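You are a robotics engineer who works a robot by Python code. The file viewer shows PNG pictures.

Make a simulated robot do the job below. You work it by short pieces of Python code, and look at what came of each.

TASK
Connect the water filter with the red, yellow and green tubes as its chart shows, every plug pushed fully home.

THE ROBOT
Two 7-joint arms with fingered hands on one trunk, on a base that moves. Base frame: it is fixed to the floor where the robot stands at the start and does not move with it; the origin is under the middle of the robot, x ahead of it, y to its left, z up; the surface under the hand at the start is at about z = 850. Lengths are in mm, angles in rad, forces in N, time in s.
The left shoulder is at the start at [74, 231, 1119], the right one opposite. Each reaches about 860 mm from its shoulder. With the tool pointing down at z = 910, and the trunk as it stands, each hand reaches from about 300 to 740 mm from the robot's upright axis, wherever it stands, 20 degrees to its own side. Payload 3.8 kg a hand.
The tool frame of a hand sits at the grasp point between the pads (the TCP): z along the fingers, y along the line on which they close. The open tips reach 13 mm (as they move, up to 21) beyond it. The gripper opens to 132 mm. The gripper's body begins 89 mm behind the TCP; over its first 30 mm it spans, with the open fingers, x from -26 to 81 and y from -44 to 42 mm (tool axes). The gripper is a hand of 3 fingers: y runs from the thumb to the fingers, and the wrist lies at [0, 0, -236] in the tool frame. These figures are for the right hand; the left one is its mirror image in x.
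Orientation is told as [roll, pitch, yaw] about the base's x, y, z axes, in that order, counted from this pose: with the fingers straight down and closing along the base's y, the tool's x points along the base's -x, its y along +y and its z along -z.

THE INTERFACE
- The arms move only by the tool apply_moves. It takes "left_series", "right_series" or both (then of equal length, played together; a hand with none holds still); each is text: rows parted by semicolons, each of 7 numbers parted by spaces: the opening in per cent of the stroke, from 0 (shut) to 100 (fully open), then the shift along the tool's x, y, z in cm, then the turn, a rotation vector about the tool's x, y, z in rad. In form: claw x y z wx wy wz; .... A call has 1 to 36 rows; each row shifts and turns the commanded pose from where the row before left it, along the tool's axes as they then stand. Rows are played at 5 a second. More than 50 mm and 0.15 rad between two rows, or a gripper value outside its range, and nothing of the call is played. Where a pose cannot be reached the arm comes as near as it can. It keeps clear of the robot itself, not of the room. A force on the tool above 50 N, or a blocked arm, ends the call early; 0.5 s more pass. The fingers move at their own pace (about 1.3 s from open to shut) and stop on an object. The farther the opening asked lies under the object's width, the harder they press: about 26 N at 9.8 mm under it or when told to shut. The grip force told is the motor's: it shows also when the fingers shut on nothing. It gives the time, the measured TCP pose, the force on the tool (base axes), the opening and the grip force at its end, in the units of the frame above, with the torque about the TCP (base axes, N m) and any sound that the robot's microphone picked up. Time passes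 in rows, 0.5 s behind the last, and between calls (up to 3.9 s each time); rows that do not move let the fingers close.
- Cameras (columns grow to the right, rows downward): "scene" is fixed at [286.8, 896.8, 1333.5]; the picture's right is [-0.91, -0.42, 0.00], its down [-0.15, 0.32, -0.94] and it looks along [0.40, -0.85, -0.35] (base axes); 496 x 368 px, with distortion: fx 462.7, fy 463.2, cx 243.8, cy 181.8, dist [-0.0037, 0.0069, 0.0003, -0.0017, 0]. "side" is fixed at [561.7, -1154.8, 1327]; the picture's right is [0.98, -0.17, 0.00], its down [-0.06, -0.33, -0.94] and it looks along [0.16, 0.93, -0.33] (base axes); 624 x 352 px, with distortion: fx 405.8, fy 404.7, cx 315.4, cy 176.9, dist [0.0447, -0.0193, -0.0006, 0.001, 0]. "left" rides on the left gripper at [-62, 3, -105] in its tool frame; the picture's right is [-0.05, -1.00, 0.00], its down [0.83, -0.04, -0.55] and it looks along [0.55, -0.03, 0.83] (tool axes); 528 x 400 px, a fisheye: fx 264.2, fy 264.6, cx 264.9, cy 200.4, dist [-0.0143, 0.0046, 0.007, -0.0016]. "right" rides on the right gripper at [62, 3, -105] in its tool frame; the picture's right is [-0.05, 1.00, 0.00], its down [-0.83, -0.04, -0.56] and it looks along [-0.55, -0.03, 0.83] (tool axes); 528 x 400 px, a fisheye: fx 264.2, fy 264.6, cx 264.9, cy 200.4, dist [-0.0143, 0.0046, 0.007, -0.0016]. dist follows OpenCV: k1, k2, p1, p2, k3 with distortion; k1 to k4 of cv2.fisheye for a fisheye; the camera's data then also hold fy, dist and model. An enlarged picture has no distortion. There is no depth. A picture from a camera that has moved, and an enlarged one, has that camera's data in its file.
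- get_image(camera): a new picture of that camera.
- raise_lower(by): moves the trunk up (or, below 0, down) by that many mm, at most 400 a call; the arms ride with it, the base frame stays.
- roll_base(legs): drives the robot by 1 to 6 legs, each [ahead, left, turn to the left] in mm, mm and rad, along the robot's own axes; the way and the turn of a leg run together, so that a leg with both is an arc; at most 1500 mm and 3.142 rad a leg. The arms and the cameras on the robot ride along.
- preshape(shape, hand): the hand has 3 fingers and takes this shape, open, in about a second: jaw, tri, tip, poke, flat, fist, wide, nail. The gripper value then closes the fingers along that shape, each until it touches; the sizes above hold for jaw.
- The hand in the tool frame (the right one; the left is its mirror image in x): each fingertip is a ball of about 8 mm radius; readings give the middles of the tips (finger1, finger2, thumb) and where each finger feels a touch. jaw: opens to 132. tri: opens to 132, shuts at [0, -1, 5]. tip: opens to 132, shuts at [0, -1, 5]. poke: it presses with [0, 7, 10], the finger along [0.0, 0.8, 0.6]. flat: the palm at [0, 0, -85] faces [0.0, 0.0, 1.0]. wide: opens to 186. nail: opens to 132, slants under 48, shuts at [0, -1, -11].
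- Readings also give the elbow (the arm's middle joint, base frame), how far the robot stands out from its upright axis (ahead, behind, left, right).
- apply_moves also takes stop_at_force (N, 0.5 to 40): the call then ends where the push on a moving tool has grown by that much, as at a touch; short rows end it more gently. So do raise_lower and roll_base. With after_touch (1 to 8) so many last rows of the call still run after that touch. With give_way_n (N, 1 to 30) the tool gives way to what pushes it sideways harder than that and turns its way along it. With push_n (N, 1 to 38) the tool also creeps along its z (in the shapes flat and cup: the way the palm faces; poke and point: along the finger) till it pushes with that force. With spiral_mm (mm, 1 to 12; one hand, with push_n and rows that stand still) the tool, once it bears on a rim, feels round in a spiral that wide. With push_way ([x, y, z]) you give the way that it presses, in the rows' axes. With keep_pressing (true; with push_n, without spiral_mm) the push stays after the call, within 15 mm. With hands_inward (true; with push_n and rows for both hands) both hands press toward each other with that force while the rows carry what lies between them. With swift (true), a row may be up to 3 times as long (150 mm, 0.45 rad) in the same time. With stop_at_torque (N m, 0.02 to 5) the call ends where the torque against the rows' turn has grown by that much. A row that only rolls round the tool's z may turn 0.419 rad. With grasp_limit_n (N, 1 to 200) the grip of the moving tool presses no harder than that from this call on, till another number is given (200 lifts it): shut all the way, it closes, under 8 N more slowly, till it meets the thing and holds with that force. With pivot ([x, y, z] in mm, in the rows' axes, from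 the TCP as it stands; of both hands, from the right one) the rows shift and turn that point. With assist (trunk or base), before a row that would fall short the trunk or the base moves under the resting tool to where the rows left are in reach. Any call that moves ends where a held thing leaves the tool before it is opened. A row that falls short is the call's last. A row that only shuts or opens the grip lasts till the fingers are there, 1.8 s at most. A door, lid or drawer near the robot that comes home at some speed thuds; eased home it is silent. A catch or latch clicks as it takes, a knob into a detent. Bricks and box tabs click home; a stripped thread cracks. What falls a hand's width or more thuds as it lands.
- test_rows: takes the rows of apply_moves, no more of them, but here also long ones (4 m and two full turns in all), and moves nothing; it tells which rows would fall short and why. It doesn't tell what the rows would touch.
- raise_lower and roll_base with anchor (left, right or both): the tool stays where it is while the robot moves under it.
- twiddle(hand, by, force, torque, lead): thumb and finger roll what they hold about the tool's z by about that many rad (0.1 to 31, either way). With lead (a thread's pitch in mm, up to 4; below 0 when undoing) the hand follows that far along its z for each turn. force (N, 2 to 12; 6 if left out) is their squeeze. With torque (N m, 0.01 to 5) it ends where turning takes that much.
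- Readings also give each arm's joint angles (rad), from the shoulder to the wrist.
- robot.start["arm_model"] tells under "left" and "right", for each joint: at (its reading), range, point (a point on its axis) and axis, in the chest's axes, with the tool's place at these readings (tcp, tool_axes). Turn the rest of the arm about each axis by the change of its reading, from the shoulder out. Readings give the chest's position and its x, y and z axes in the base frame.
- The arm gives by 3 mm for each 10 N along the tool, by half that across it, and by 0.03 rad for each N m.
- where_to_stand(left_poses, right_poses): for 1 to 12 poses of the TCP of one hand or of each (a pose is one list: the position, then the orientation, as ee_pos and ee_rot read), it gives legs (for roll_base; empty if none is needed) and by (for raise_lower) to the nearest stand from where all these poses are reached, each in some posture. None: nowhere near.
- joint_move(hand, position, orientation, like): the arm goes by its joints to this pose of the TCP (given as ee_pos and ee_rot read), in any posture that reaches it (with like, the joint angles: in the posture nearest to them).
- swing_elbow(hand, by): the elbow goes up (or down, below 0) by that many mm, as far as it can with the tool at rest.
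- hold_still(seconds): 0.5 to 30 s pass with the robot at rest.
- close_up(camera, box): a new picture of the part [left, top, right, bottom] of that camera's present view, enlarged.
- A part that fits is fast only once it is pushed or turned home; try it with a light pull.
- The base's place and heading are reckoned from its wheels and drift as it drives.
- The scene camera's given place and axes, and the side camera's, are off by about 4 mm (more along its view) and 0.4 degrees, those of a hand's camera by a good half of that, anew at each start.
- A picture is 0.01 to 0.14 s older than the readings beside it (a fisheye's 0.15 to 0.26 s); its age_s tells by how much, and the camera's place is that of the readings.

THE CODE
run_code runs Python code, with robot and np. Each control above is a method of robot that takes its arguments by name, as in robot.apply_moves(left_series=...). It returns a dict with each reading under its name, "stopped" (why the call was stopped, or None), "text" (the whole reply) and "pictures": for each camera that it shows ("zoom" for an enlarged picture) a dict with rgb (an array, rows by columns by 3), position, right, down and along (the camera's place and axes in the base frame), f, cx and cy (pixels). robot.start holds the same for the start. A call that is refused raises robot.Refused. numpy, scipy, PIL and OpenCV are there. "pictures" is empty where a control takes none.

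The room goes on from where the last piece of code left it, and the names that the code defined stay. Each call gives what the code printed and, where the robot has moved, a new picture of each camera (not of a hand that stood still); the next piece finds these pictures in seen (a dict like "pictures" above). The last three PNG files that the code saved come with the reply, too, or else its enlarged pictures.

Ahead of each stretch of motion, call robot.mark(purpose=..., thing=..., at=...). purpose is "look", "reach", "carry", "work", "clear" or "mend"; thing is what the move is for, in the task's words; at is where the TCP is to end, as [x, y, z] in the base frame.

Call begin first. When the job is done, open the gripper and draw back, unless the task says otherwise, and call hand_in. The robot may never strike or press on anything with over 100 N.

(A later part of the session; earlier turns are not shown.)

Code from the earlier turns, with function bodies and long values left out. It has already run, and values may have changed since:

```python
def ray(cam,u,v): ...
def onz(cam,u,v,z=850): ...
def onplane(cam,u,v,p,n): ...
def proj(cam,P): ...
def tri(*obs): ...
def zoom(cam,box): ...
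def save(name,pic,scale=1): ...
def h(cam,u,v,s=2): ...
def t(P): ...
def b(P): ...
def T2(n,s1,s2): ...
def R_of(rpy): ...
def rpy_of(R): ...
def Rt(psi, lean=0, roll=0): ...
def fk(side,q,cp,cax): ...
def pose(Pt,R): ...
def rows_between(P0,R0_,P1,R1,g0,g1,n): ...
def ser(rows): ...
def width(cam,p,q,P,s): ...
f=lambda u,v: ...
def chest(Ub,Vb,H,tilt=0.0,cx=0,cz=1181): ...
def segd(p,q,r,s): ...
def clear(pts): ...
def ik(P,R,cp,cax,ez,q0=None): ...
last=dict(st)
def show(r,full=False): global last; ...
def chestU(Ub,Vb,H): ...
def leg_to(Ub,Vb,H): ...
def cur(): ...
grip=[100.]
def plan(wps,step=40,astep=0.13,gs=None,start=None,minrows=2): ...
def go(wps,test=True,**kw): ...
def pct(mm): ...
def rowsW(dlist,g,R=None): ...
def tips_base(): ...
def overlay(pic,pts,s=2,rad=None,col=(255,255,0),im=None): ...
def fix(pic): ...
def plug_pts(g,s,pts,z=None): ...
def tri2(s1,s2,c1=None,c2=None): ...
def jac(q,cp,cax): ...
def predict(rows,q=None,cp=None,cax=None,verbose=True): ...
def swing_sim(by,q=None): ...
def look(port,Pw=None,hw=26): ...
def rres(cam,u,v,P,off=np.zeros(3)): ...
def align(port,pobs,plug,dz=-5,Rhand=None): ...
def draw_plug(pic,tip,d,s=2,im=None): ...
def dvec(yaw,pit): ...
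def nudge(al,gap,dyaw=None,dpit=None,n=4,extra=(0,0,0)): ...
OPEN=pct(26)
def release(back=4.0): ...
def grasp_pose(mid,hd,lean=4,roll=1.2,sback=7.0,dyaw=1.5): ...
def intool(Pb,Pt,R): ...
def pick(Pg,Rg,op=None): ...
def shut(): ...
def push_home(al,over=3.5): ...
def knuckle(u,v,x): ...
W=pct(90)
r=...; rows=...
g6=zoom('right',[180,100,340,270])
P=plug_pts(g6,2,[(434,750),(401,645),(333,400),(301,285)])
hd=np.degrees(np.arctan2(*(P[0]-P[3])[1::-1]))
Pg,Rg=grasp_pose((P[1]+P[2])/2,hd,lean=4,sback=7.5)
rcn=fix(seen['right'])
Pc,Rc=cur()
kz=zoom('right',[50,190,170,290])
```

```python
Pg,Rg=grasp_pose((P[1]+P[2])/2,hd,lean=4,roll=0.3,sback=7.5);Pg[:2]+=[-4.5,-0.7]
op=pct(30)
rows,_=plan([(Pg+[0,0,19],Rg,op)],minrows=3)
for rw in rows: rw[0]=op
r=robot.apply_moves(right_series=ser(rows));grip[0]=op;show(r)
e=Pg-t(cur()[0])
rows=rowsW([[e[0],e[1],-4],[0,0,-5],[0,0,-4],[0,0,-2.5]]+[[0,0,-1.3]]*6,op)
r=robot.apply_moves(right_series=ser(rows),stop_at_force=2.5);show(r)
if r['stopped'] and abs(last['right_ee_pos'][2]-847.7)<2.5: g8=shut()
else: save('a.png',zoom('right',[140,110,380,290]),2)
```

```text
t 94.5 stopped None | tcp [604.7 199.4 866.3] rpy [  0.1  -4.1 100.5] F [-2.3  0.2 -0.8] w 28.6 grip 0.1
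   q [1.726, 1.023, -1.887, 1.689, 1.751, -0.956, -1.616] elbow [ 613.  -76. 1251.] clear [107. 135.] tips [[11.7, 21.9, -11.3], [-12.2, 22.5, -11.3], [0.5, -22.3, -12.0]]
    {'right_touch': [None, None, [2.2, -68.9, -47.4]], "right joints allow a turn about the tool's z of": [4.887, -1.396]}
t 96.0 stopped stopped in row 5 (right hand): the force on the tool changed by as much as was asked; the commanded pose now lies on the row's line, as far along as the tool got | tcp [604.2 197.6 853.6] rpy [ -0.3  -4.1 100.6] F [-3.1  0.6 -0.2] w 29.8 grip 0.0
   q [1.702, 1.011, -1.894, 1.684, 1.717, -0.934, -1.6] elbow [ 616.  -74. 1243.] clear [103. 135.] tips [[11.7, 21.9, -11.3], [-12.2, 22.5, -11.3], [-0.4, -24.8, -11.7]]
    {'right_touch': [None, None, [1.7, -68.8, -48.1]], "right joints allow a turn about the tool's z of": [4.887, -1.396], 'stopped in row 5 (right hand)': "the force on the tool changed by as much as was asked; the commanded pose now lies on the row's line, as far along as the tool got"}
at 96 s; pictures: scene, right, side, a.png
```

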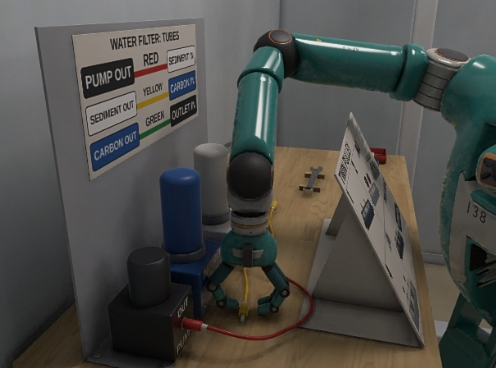

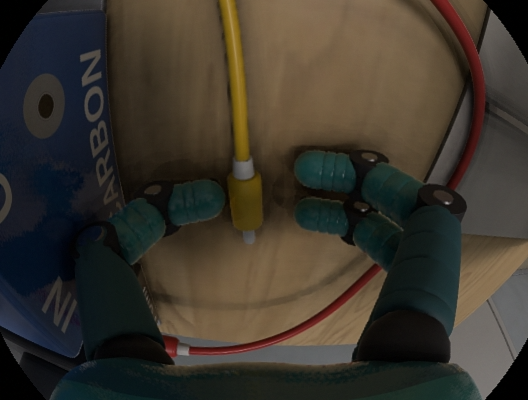

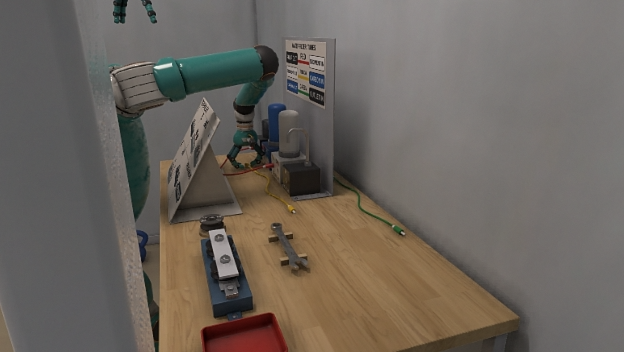

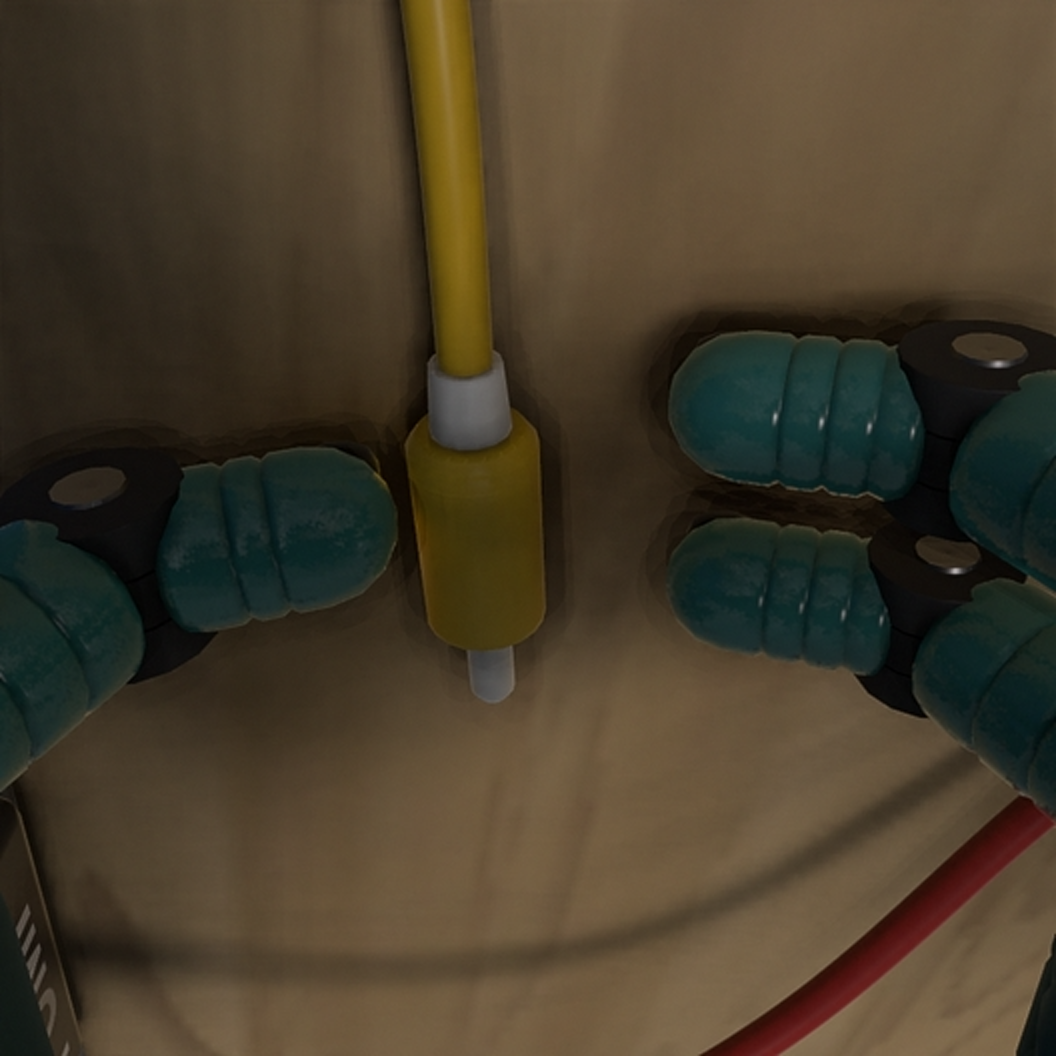

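```python
r=robot.apply_moves(right_series=ser(rowsW([[-2.5,-.4,-1],[-2.5,-.4,-1.8]],op)));show(r)
r=robot.apply_moves(right_series=ser(rowsW([[0,0,-1.2]]*6,op)),stop_at_force=2.0);show(r)
if r['stopped'] and abs(last['right_ee_pos'][2]-847.7)<2.5: g8=shut()
else: save('a.png',zoom('right',[140,110,380,290]),2)
```

```text
t 96.9 stopped None | tcp [602.5 196.4 849.3] rpy [  0.1  -4.  100.1] F [ 0.5 -0.3  0.3] w 29.9 grip 0.0
   q [1.695, 1.011, -1.894, 1.688, 1.717, -0.932, -1.59] elbow [ 615.  -75. 1243.] clear [102. 134.] tips [[11.7, 21.9, -11.3], [-12.2, 22.5, -11.3], [0.3, -24.2, -10.8]]
    {"right joints allow a turn about the tool's z of": [4.887, -1.396]}
t 98.3 stopped stopped in row 4 (right hand): the force on the tool changed by as much as was asked; the commanded pose now lies on the row's line, as far along as the tool got | tcp [602.2 195.8 847.7] rpy [  0.1  -4.  100.2] F [0.1 0.2 0.9] w 30.1 grip 0.1
   q [1.691, 1.009, -1.892, 1.688, 1.716, -0.932, -1.59] elbow [ 617.  -75. 1240.] clear [101. 134.] tips [[11.7, 21.9, -11.3], [-12.2, 22.5, -11.3], [0.0, -24.4, -11.6]]
    {'right_touch': [[15.9, 18.2, -3.8], None, None], "right joints allow a turn about the tool's z of": [4.887, -1.396], 'stopped in row 4 (right hand)': "the force on the tool changed by as much as was asked; the commanded pose now lies on the row's line, as far along as the tool got"}
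t 100.5 stopped None | tcp [601.4 196.7 846.6] rpy [  0.1  -4.  100.2] F [ 0.1 -0.4  2.3] w 8.0 grip 5.2
   q [1.688, 1.007, -1.89, 1.682, 1.714, -0.93, -1.592] elbow [ 616.  -75. 1242.] clear [101. 135.] tips [[12.1, 7.9, -11.9], [-11.4, 11.3, -11.2], [0.0, -16.1, -11.6]]
    {'left_mean force': [0.01, -0.26, 0.02], 'right_mean force': [0.81, -0.28, 3.9], 'right_touch': [[9.1, 5.9, -8.6], [-11.2, 5.4, -9.8], [1.1, -9.5, -8.7]], "right joints allow a turn about the tool's z of": [4.887, -1.396]}
at 101 s; pictures: scene, right, side, a.png
```

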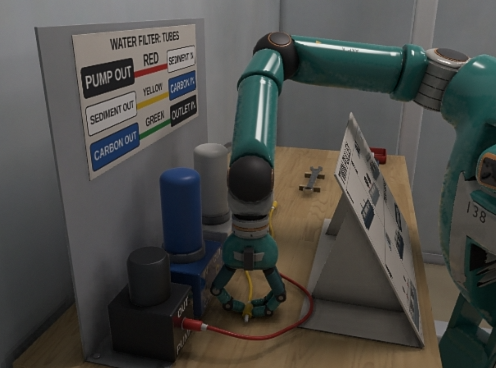

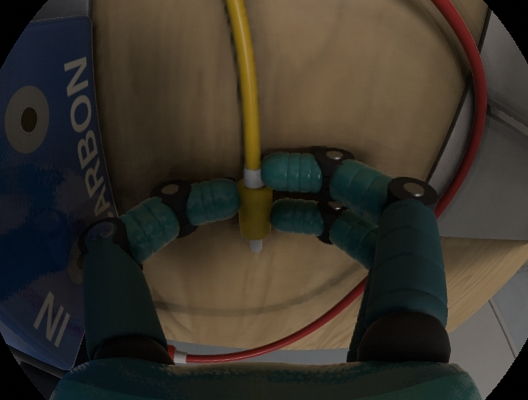

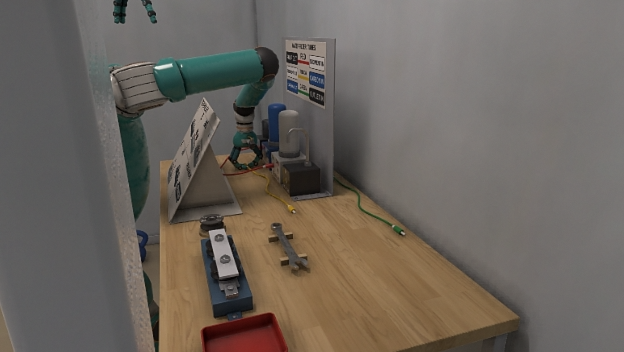

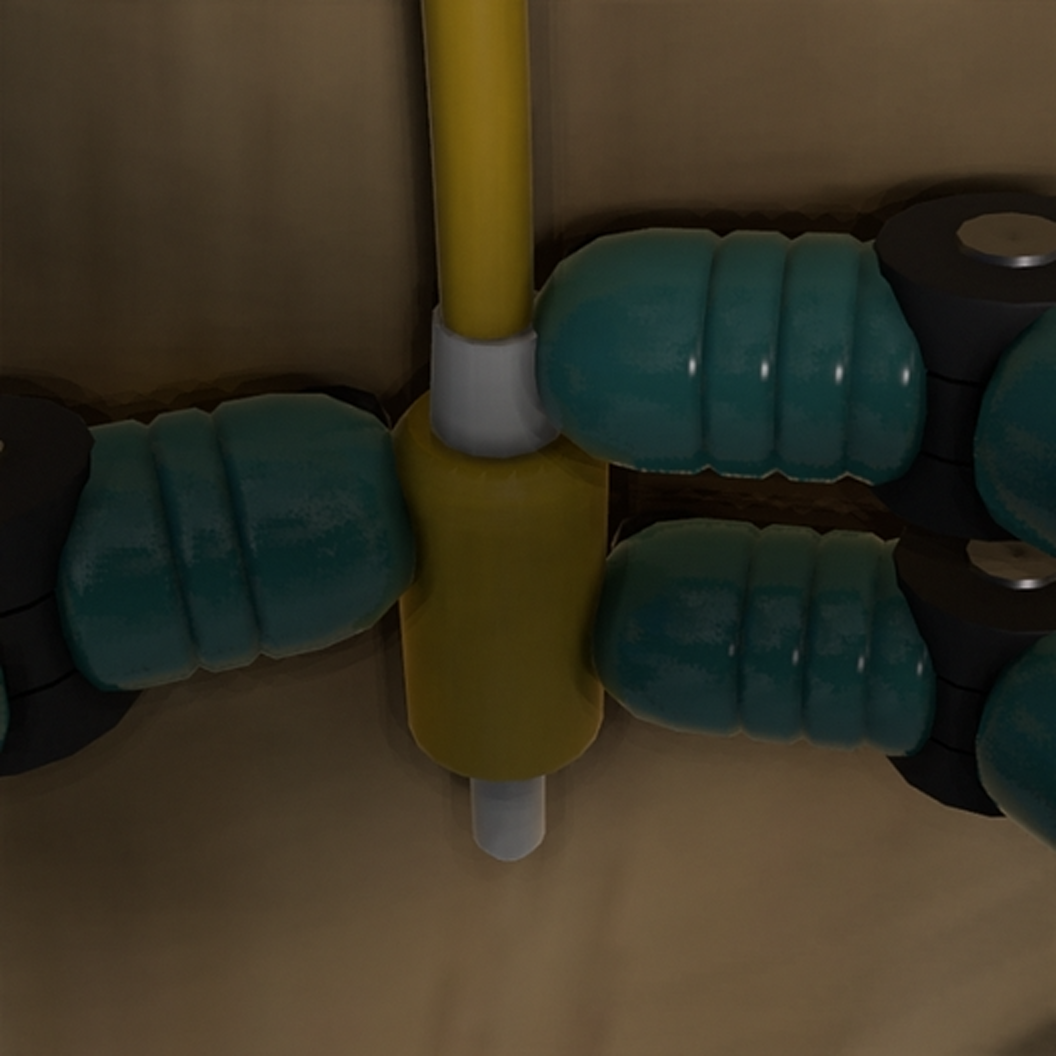

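```python
robot.mark(purpose='carry',thing='yellow tube, left plug to carbon IN',at=[float(x) for x in b([622,209.5,886])])
Pc,Rc=cur()
wps=[(t(Pc)+[-4,0,18],Rc,0),([599,204,885],Rt(55,4.5),0),([622,209.5,886],Rt(5,5),0)]
rows,tr=plan(wps,step=9,astep=0.14);print(len(rows));predict(rows)
r=robot.apply_moves(right_series=ser([[0]*7]*2+rows+[[0]*7]),grasp_limit_n=16);show(r)
zs,zd,zr=look('cin',hw=32)
```

```text
16
3 [597. 196. 871.] elbow [ 613.  -80. 1256.] [110. 126.] 1.74 1.03 -1.89 1.73 1.72 -0.96 -1.39
7 [598. 202. 885.] elbow [ 609.  -72. 1270.] [117. 117.] 1.80 1.02 -1.93 1.74 1.71 -0.97 -0.81
11 [607. 206. 886.] elbow [ 604.  -59. 1275.] [120. 118.] 1.83 0.98 -1.96 1.70 1.72 -0.98 -0.27
15 [622. 208. 886.] elbow [ 602.  -50. 1275.] [121. 129.] 1.84 0.95 -1.98 1.63 1.76 -1.00 0.08
t 105.2 stopped None | tcp [622.6 208.8 884.3] rpy [ 0.2 -4.8  5.1] F [-0.7  0.9 -1.4] w 5.4 grip 11.1
   q [1.834, 0.948, -1.984, 1.634, 1.761, -0.998, 0.08] elbow [ 601.  -50. 1275.] clear [120. 129.] tips [[11.3, 6.6, -11.0], [-11.4, 11.3, -11.2], [0.0, -14.6, -11.3]]
    {'right_touch': [[4.4, 4.9, -10.6], [-11.5, 4.7, -9.9], [0.0, -8.7, -10.8]], "right joints allow a turn about the tool's z of": [3.142, -2.967]}
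at 105 s; pictures: scene, right, side, a.png, b.png, c.png
```

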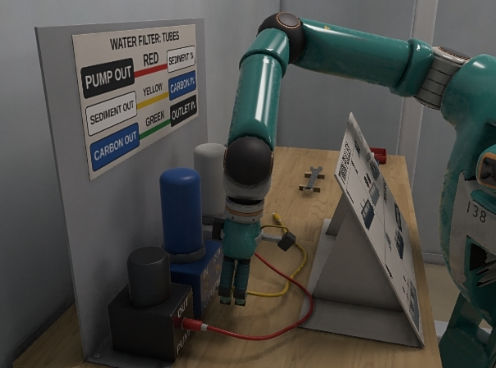

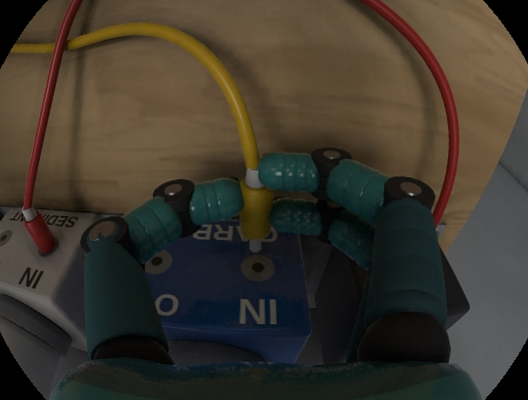

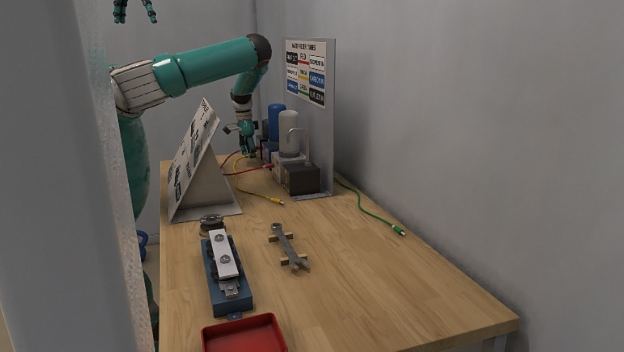

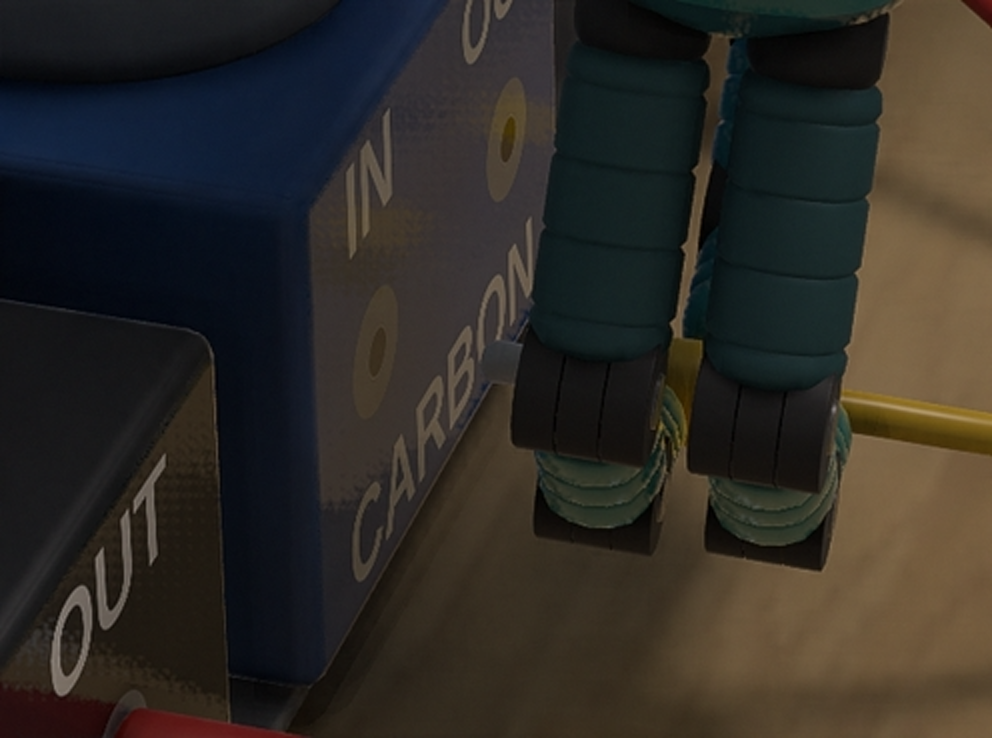

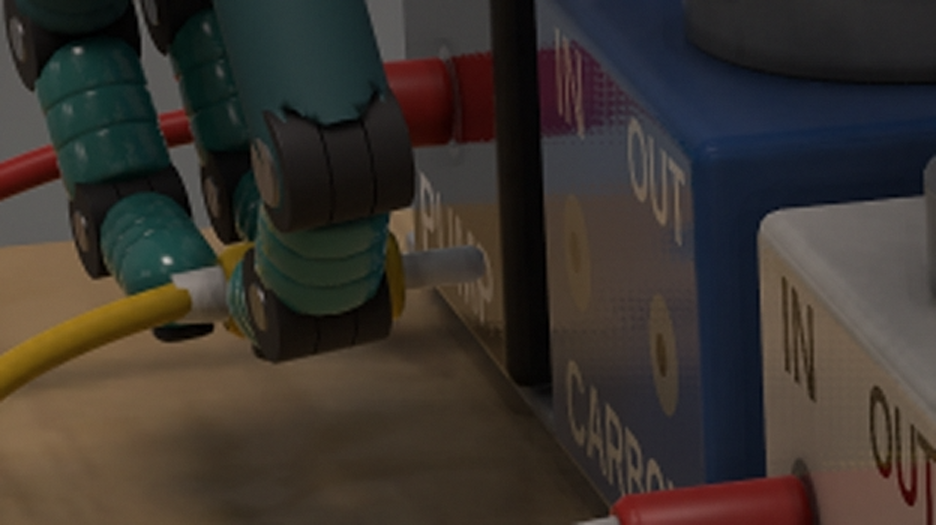

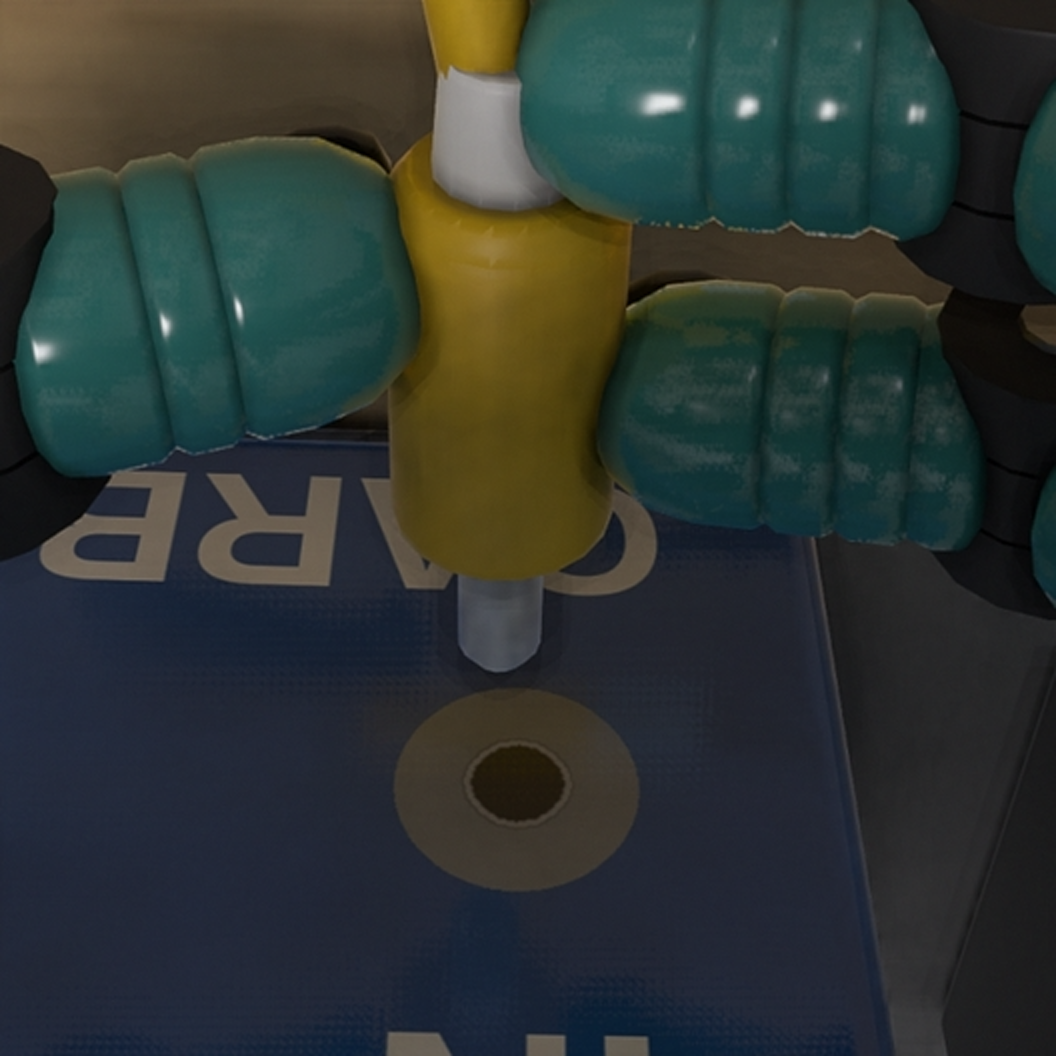

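```python
H=fix(zr)
al=align('cin',[h(H,518,783),h(zs,376,352),h(zd,576,253,1.5)],
  [(0,*h(H,499,640)),(14,*h(H,502,508)),(41,*h(H,505,182)),(0,*h(zs,484,360)),(0,*h(zd,481,263,1.5)),(14,*h(zd,399,271,1.5)),(41,*h(zd,226,290,1.5)),(50,*h(zd,178,296,1.5))])
robot.mark(purpose='work',thing='yellow tube plug into carbon IN',at=[float(x) for x in b([652,209.5,885])])
r=nudge(al,4,dpit=-max(0,al['pitch']-0.5),n=3)
zs,zd,zr=look('cin',hw=32)
```

```text
tip-port [-15.8  -1.7   0.1] yaw 0.5 pitch 0.4 offset [ 5.  -7.1 -4.4] res [-0.   0.3  0.1 -0.   0.3 -0.2 -0.1 -0.4  0.1  0.   0.1  0.1  0.1  0.2
  0.4  0.  -0.3  0.2  0.6 -0.  -0.7 -0.1  0.   0.1  0.   0. ]
tip in tool [-36.4  -4.8  -7.8] port (robot) [674.3 208.8 895. ]
t 106.3 stopped None | tcp [633.9 209.8 884.2] rpy [ 0.2 -4.9  4.7] F [-0.5  0.3  0. ] w 4.6 grip 15.7
   q [1.82, 0.944, -1.976, 1.59, 1.775, -1.007, 0.045] elbow [ 603.  -51. 1270.] clear [118. 140.] tips [[11.3, 6.6, -11.0], [-11.2, 10.1, -10.5], [0.3, -14.4, -11.4]]
    {'right_touch': [[5.5, 4.9, -10.7], [-10.8, 4.7, -10.1], [-0.2, -7.7, -10.0]], "right joints allow a turn about the tool's z of": [3.142, -2.967]}
aimed [634.4 210.8 884.2]
at 106 s; pictures: scene, right, side, a.png, b.png, c.png
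```

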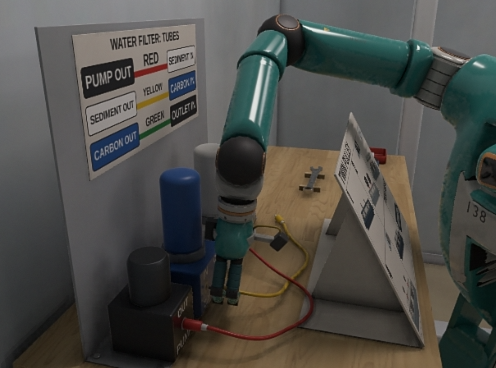

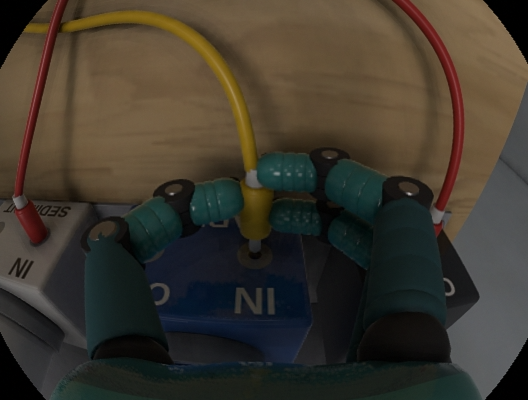

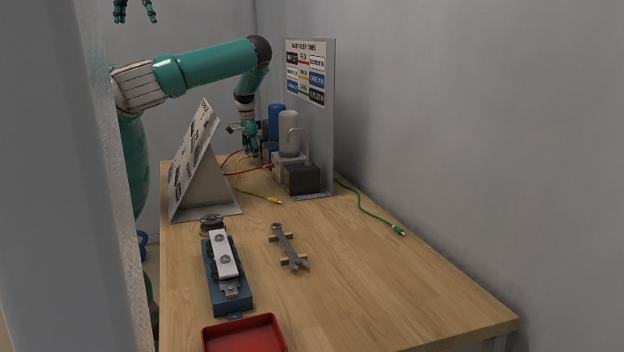

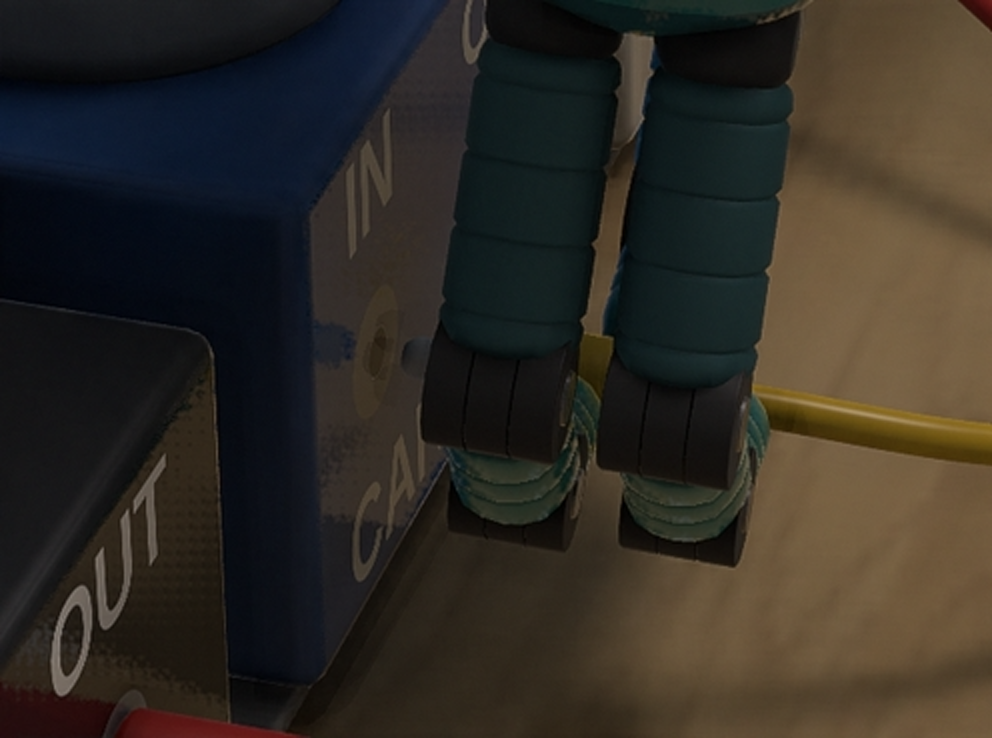

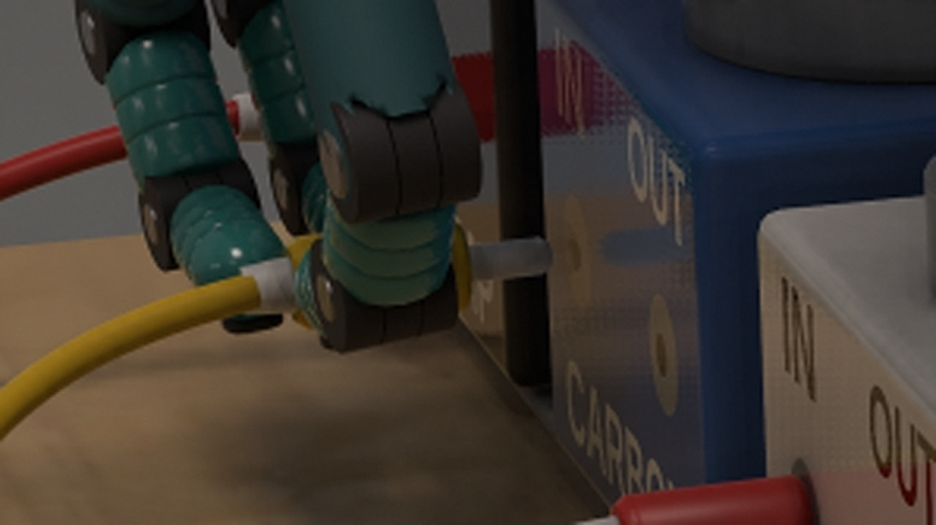

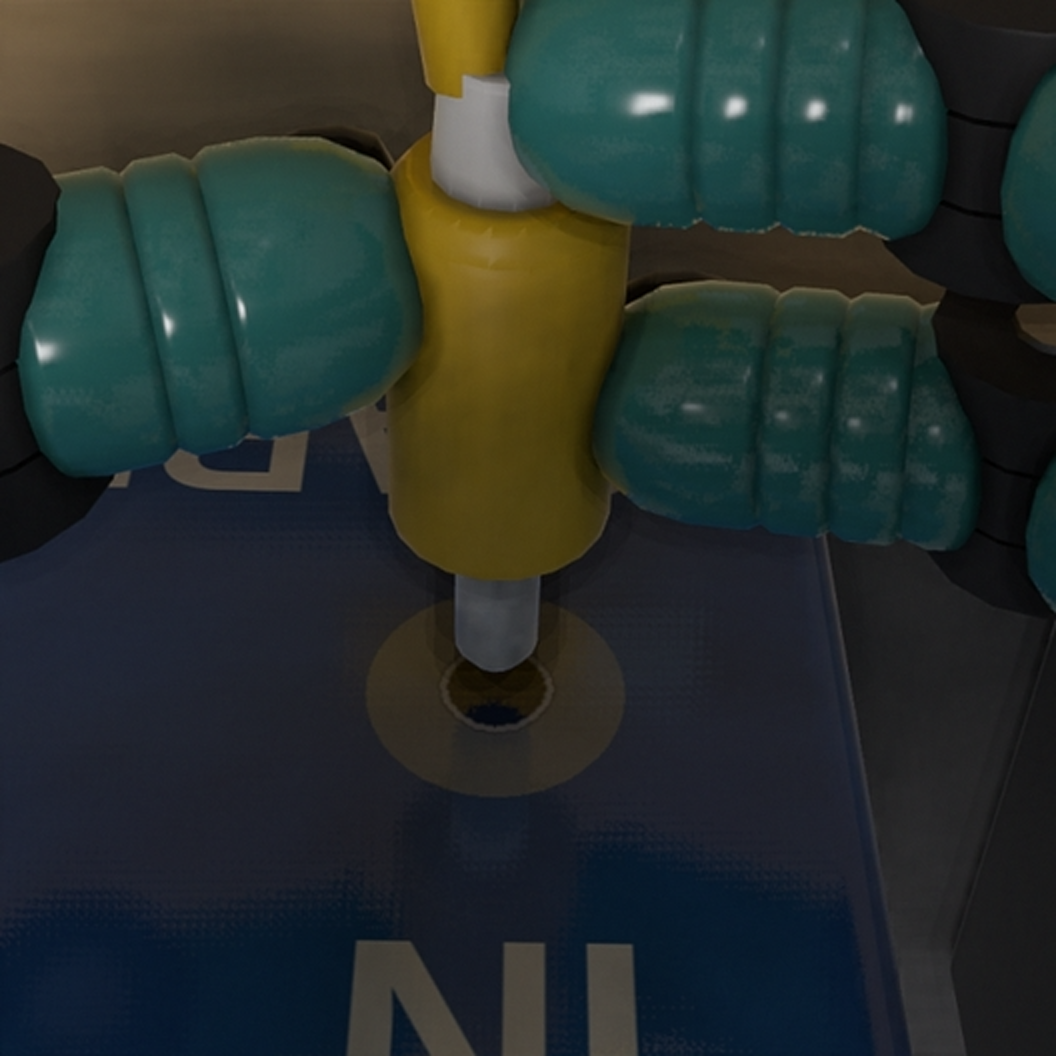

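```python
H=fix(zr)
al=align('cin',[h(H,497,689),h(zs,376,352),h(zd,576,253,1.5)],
  [(0,*h(H,496,640)),(14,*h(H,500,508)),(41,*h(H,505,182)),(0,*h(zs,404,355)),(0,*h(zd,550,256,1.5)),(14,*h(zd,466,263,1.5)),(41,*h(zd,296,281,1.5))])
def push_home(al,over=5.0):
    d=al['d'];L=-d[0]+14+over
    rows=rowsW([[1,-d[1],-d[2]]]+[[(L-1)/13,0,0]]*13,0)
    r=robot.apply_moves(right_series=ser(rows),stop_at_force=22);show(r);return r
r=push_home(al)
zs,zd,zr=look('cin',hw=32)
```

```text
tip-port [-4.4 -0.1 -0.1] yaw -0.5 pitch 0.3 offset [ 3.8 -7.6 -5.7] res [-0.   0.2  0.1  0.   0.3 -0.2 -0.  -0.3  0.1  0.1 -0.1  0.   0.3  0.3
  0.1 -0.1 -0.2  0.1  0.3 -0.1  0.   0.1  0.  -0. ]
tip in tool [-35.3  -4.5  -6.3] port (robot) [673.1 208.3 893.7]
t 110.2 stopped None | tcp [651.9 210.4 886.8] rpy [ 0.2 -4.8  4.8] F [-10.1  -2.7  -0.2] w 3.8 grip 16.0
   q [1.799, 0.949, -1.957, 1.52, 1.799, -1.026, -0.033] elbow [ 607.  -52. 1264.] clear [115. 158.] tips [[12.4, 7.4, -9.8], [-12.2, 9.2, -10.2], [0.3, -14.4, -11.4]]
    {'right_touch': [[6.4, 5.1, -9.4], [-10.3, 4.6, -8.4], [-1.9, -7.7, -8.9]], "right joints allow a turn about the tool's z of": [3.316, -2.967], 'heard': 'snap'}
at 110 s; pictures: scene, right, side, a.png, b.png, c.png
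```

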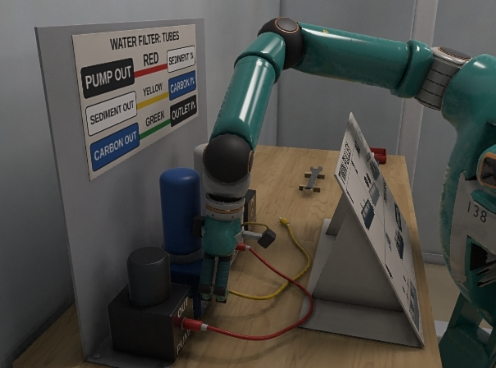

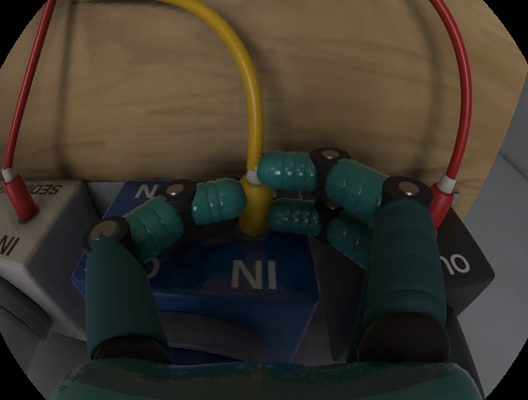

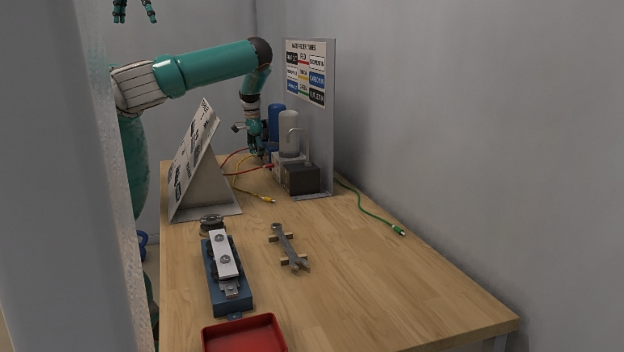

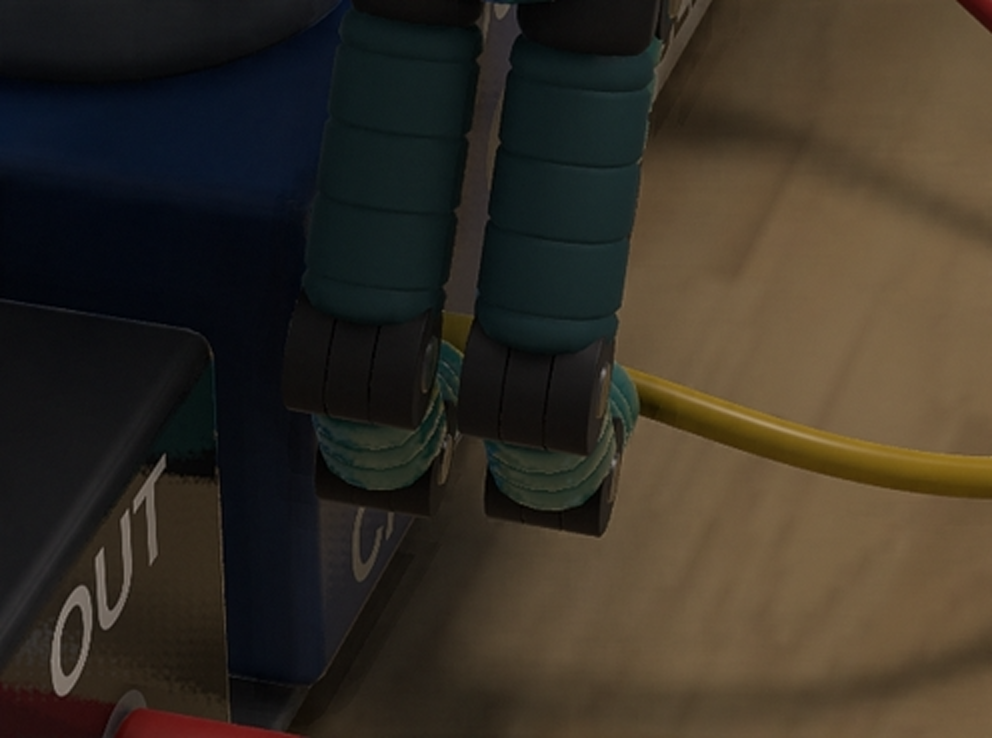

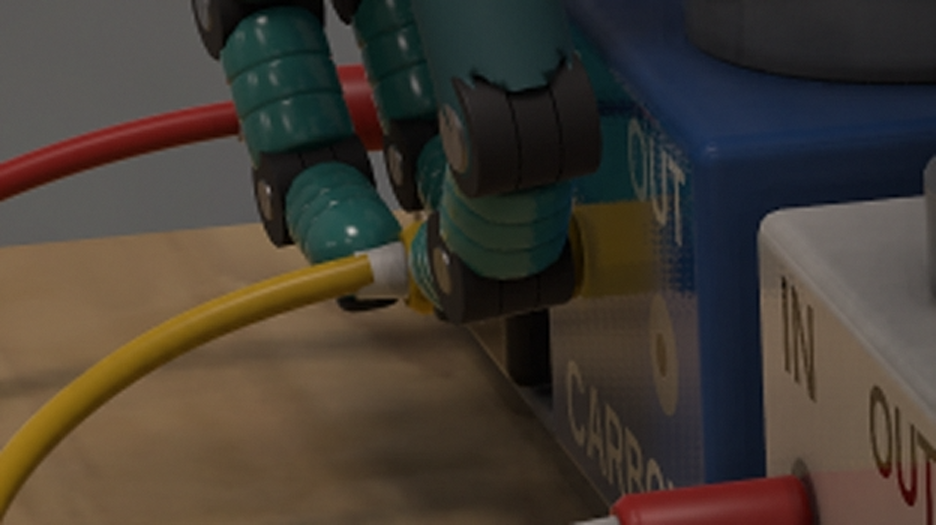

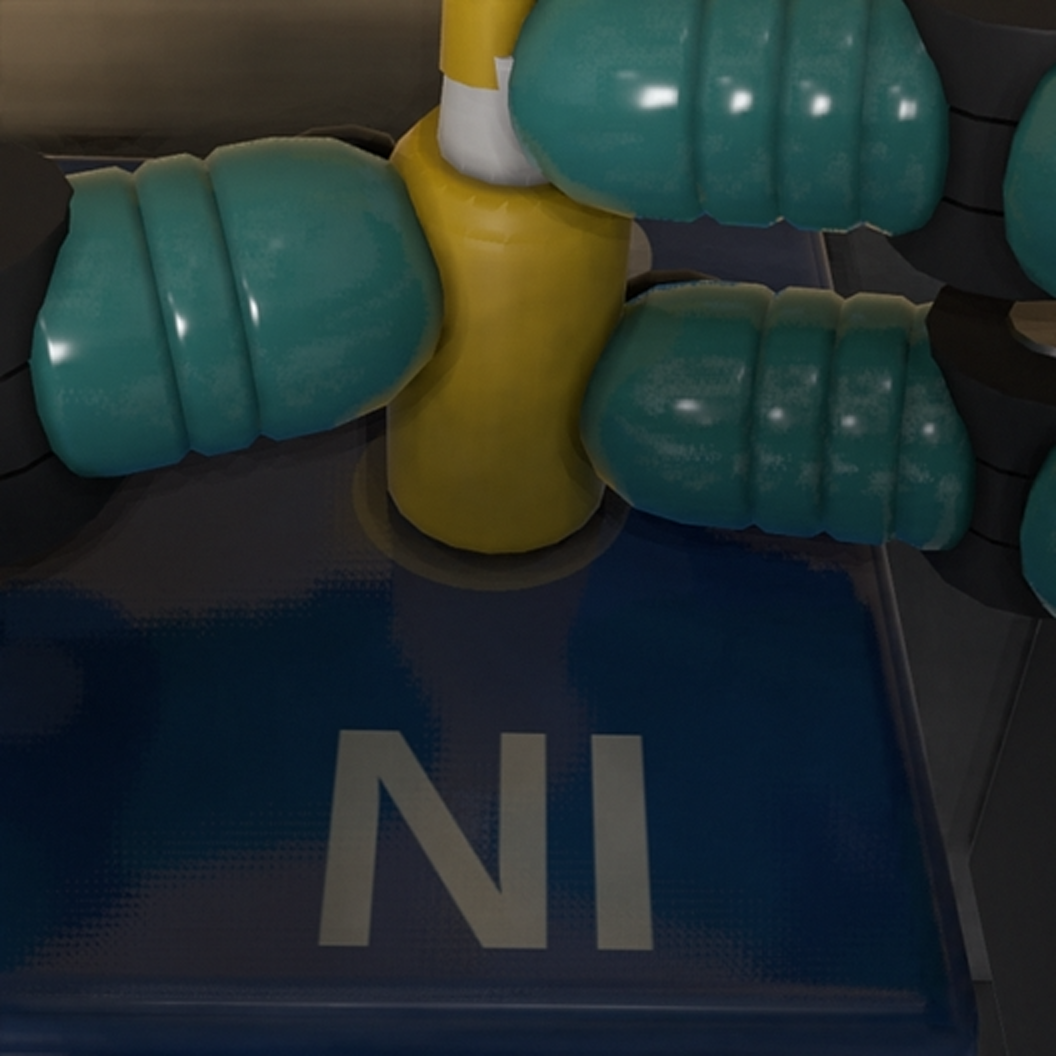

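```python
robot.mark(purpose='clear',thing='yellow tube plug in carbon IN',at=[float(x) for x in b([641,210,925])])
release(4.5)
a1=zoom('scene',[262,203,322,250]);save('a.png',a1,2)
a2=zoom('side',[238,180,292,212]);save('b.png',a2,1.5)
```

```text
t 111.4 stopped None | tcp [653.5 212.8 885.2] rpy [ 0.2 -4.9  4.7] F [ 0.2  0.2 -0.5] w 26.2 grip 0.1
   q [1.798, 0.949, -1.955, 1.522, 1.794, -1.026, -0.028] elbow [ 606.  -54. 1266.] clear [116. 159.] tips [[12.4, 21.5, -10.7], [-12.0, 20.6, -11.1], [-0.8, -23.0, -11.6]]
    {"right joints allow a turn about the tool's z of": [3.316, -2.967]}
at 112 s; pictures: scene, right, side, a.png, b.png
```

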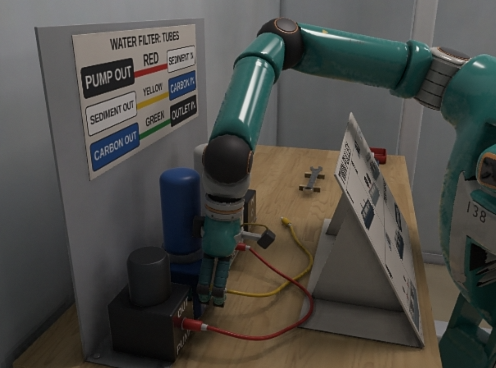

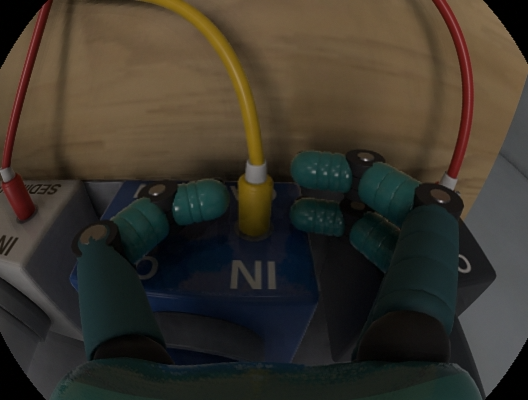

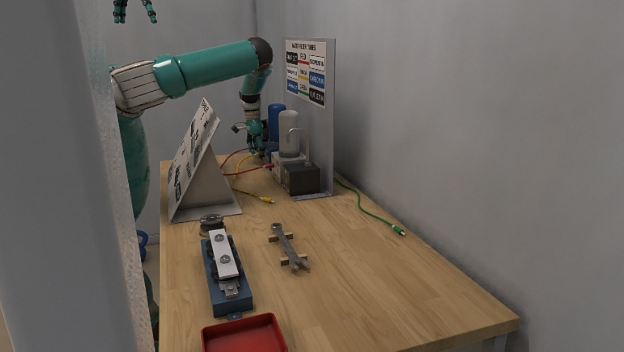

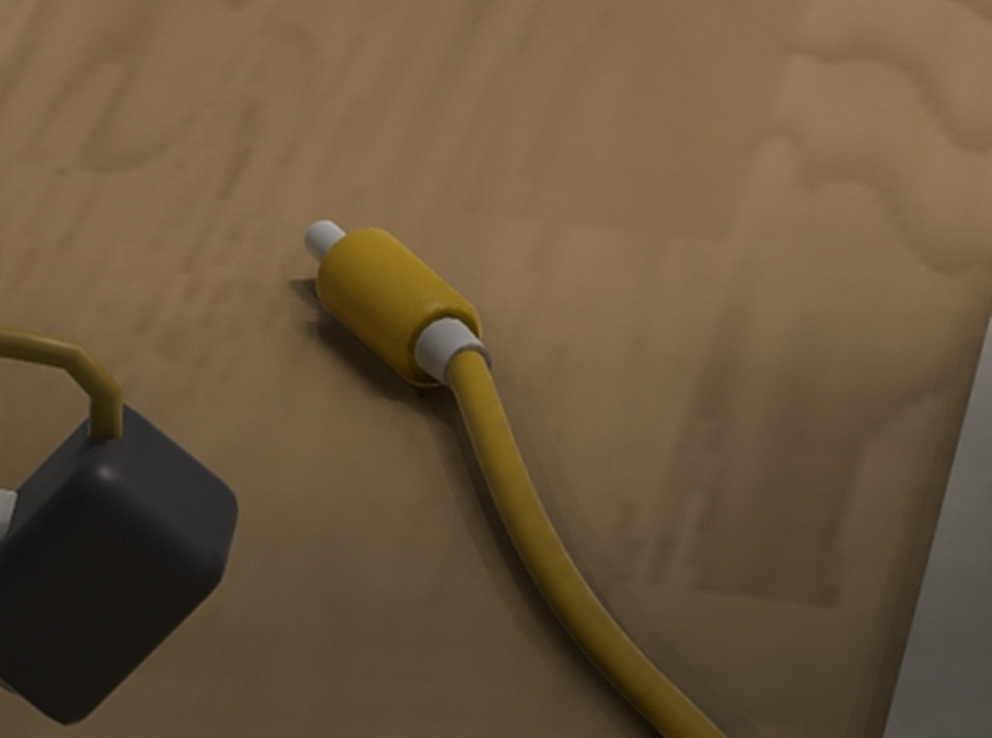

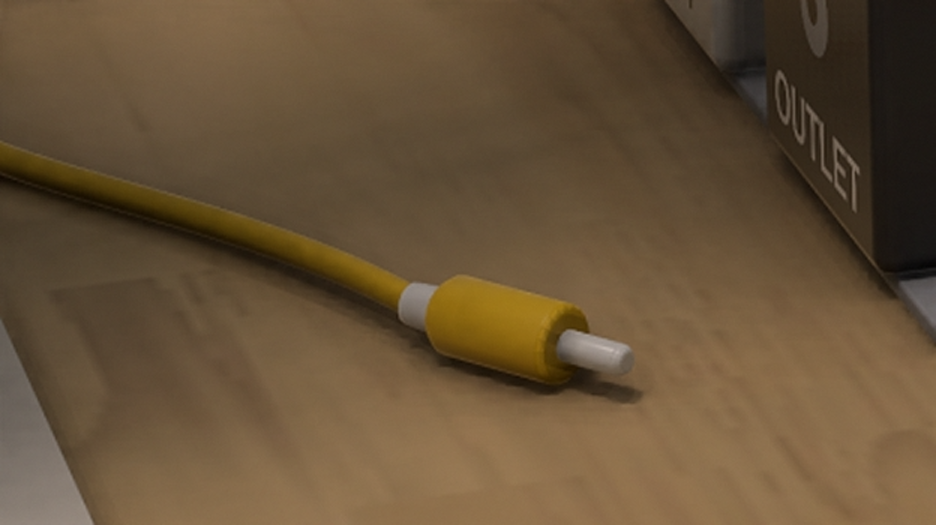

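```python
tt=[tri2(h(a1,*p,2)[1:],h(a2,*q,1.5)[1:],a1,a2) for p,q in [((320,237),(624,360)),((358,270),(566,344)),((443,345),(452,314)),((468,368),(410,303))]]
for x in tt: print(x)
d=tt[0][0]-tt[3][0];hd=np.degrees(np.arctan2(d[1],d[0]));print('heading',hd)
mid=(tt[1][0]+tt[2][0])/2+[0.5,-7,-4.5]
Pg,Rg=grasp_pose(mid,hd,lean=4);print(Pg)
wps=[([642,211,922],Rt(3,4),OPEN),([615,120,945],Rt(-20,4),OPEN),([595,-40,940],Rt(hd+8,4),OPEN),([Pg[0],Pg[1],882],Rg,OPEN)]
rows,tr=plan(wps,step=35,astep=0.14);print(len(rows));predict(rows)
print(robot.test_rows(right_series=ser(rows))['text'])
```

```text
(array([ 614.8, -162. ,  861.8]), [0.93, 0.93])
(array([ 606.9, -151.6,  861.9]), [1.03, 1.03])
(array([ 590.5, -130.6,  861.6]), [0.61, 0.61])
(array([ 584.9, -123. ,  861.8]), [1.16, 1.16])
heading -52.56528487867567
[ 596.4 -142.4  847.7]
14
3 [620. 144. 944.] elbow [ 604. -118. 1316.] [140. 145.] 1.97 1.17 -2.01 1.85 1.80 -1.09 0.40
7 [600.   8. 943.] elbow [ 585. -248. 1317.] [144. 129.] 2.05 1.58 -2.16 2.22 1.64 -1.12 0.78
11 [ 594. -115.  905.] elbow [ 524. -366. 1277.] [143. 109.] 1.99 2.00 -2.29 2.37 1.40 -1.15 0.78
13 [ 596. -143.  882.] elbow [ 510. -381. 1270.] [145.  99.] 1.94 2.06 -2.34 2.35 1.33 -1.08 0.76
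every row is in reach
right fingertips at the last pose, as now bent (base frame): [[615.0, -16.0, 894.0], [633.0, -32.0, 896.0], [595.0, -57.0, 895.0]]
at 113 s; pictures: scene, side
```

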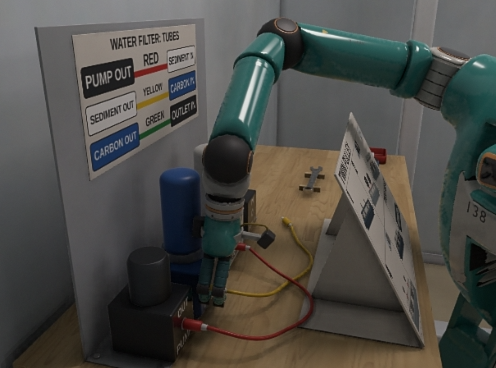

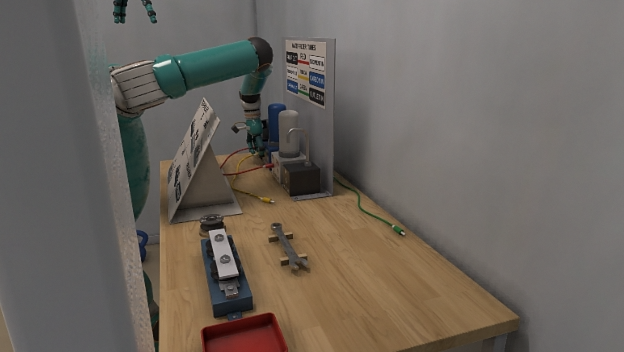

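```python
robot.mark(purpose='reach',thing='yellow tube, second plug',at=[float(x) for x in b(Pg)])
r=robot.apply_moves(right_series=ser(rows+[[OPEN,0,0,0,0,0,0]]));show(r)
g6=zoom('right',[180,90,340,250]);save('a.png',g6,2)
```

```text
t 116.8 stopped None | tcp [ 596.9 -146.7  884.6] rpy [  1.2  -4.1 -51. ] F [-0.6 -0.1  0.8] w 26.5 grip 0.0
   q [1.815, 2.053, -2.232, 2.353, 1.342, -1.065, 0.749] elbow [ 506. -381. 1279.] clear [146. 101.] tips [[12.4, 21.5, -10.7], [-12.0, 20.6, -11.1], [0.2, -22.3, -11.9]]
    {"right joints allow a turn about the tool's z of": [2.269, -3.665]}
at 117 s; pictures: scene, right, side, a.png
```

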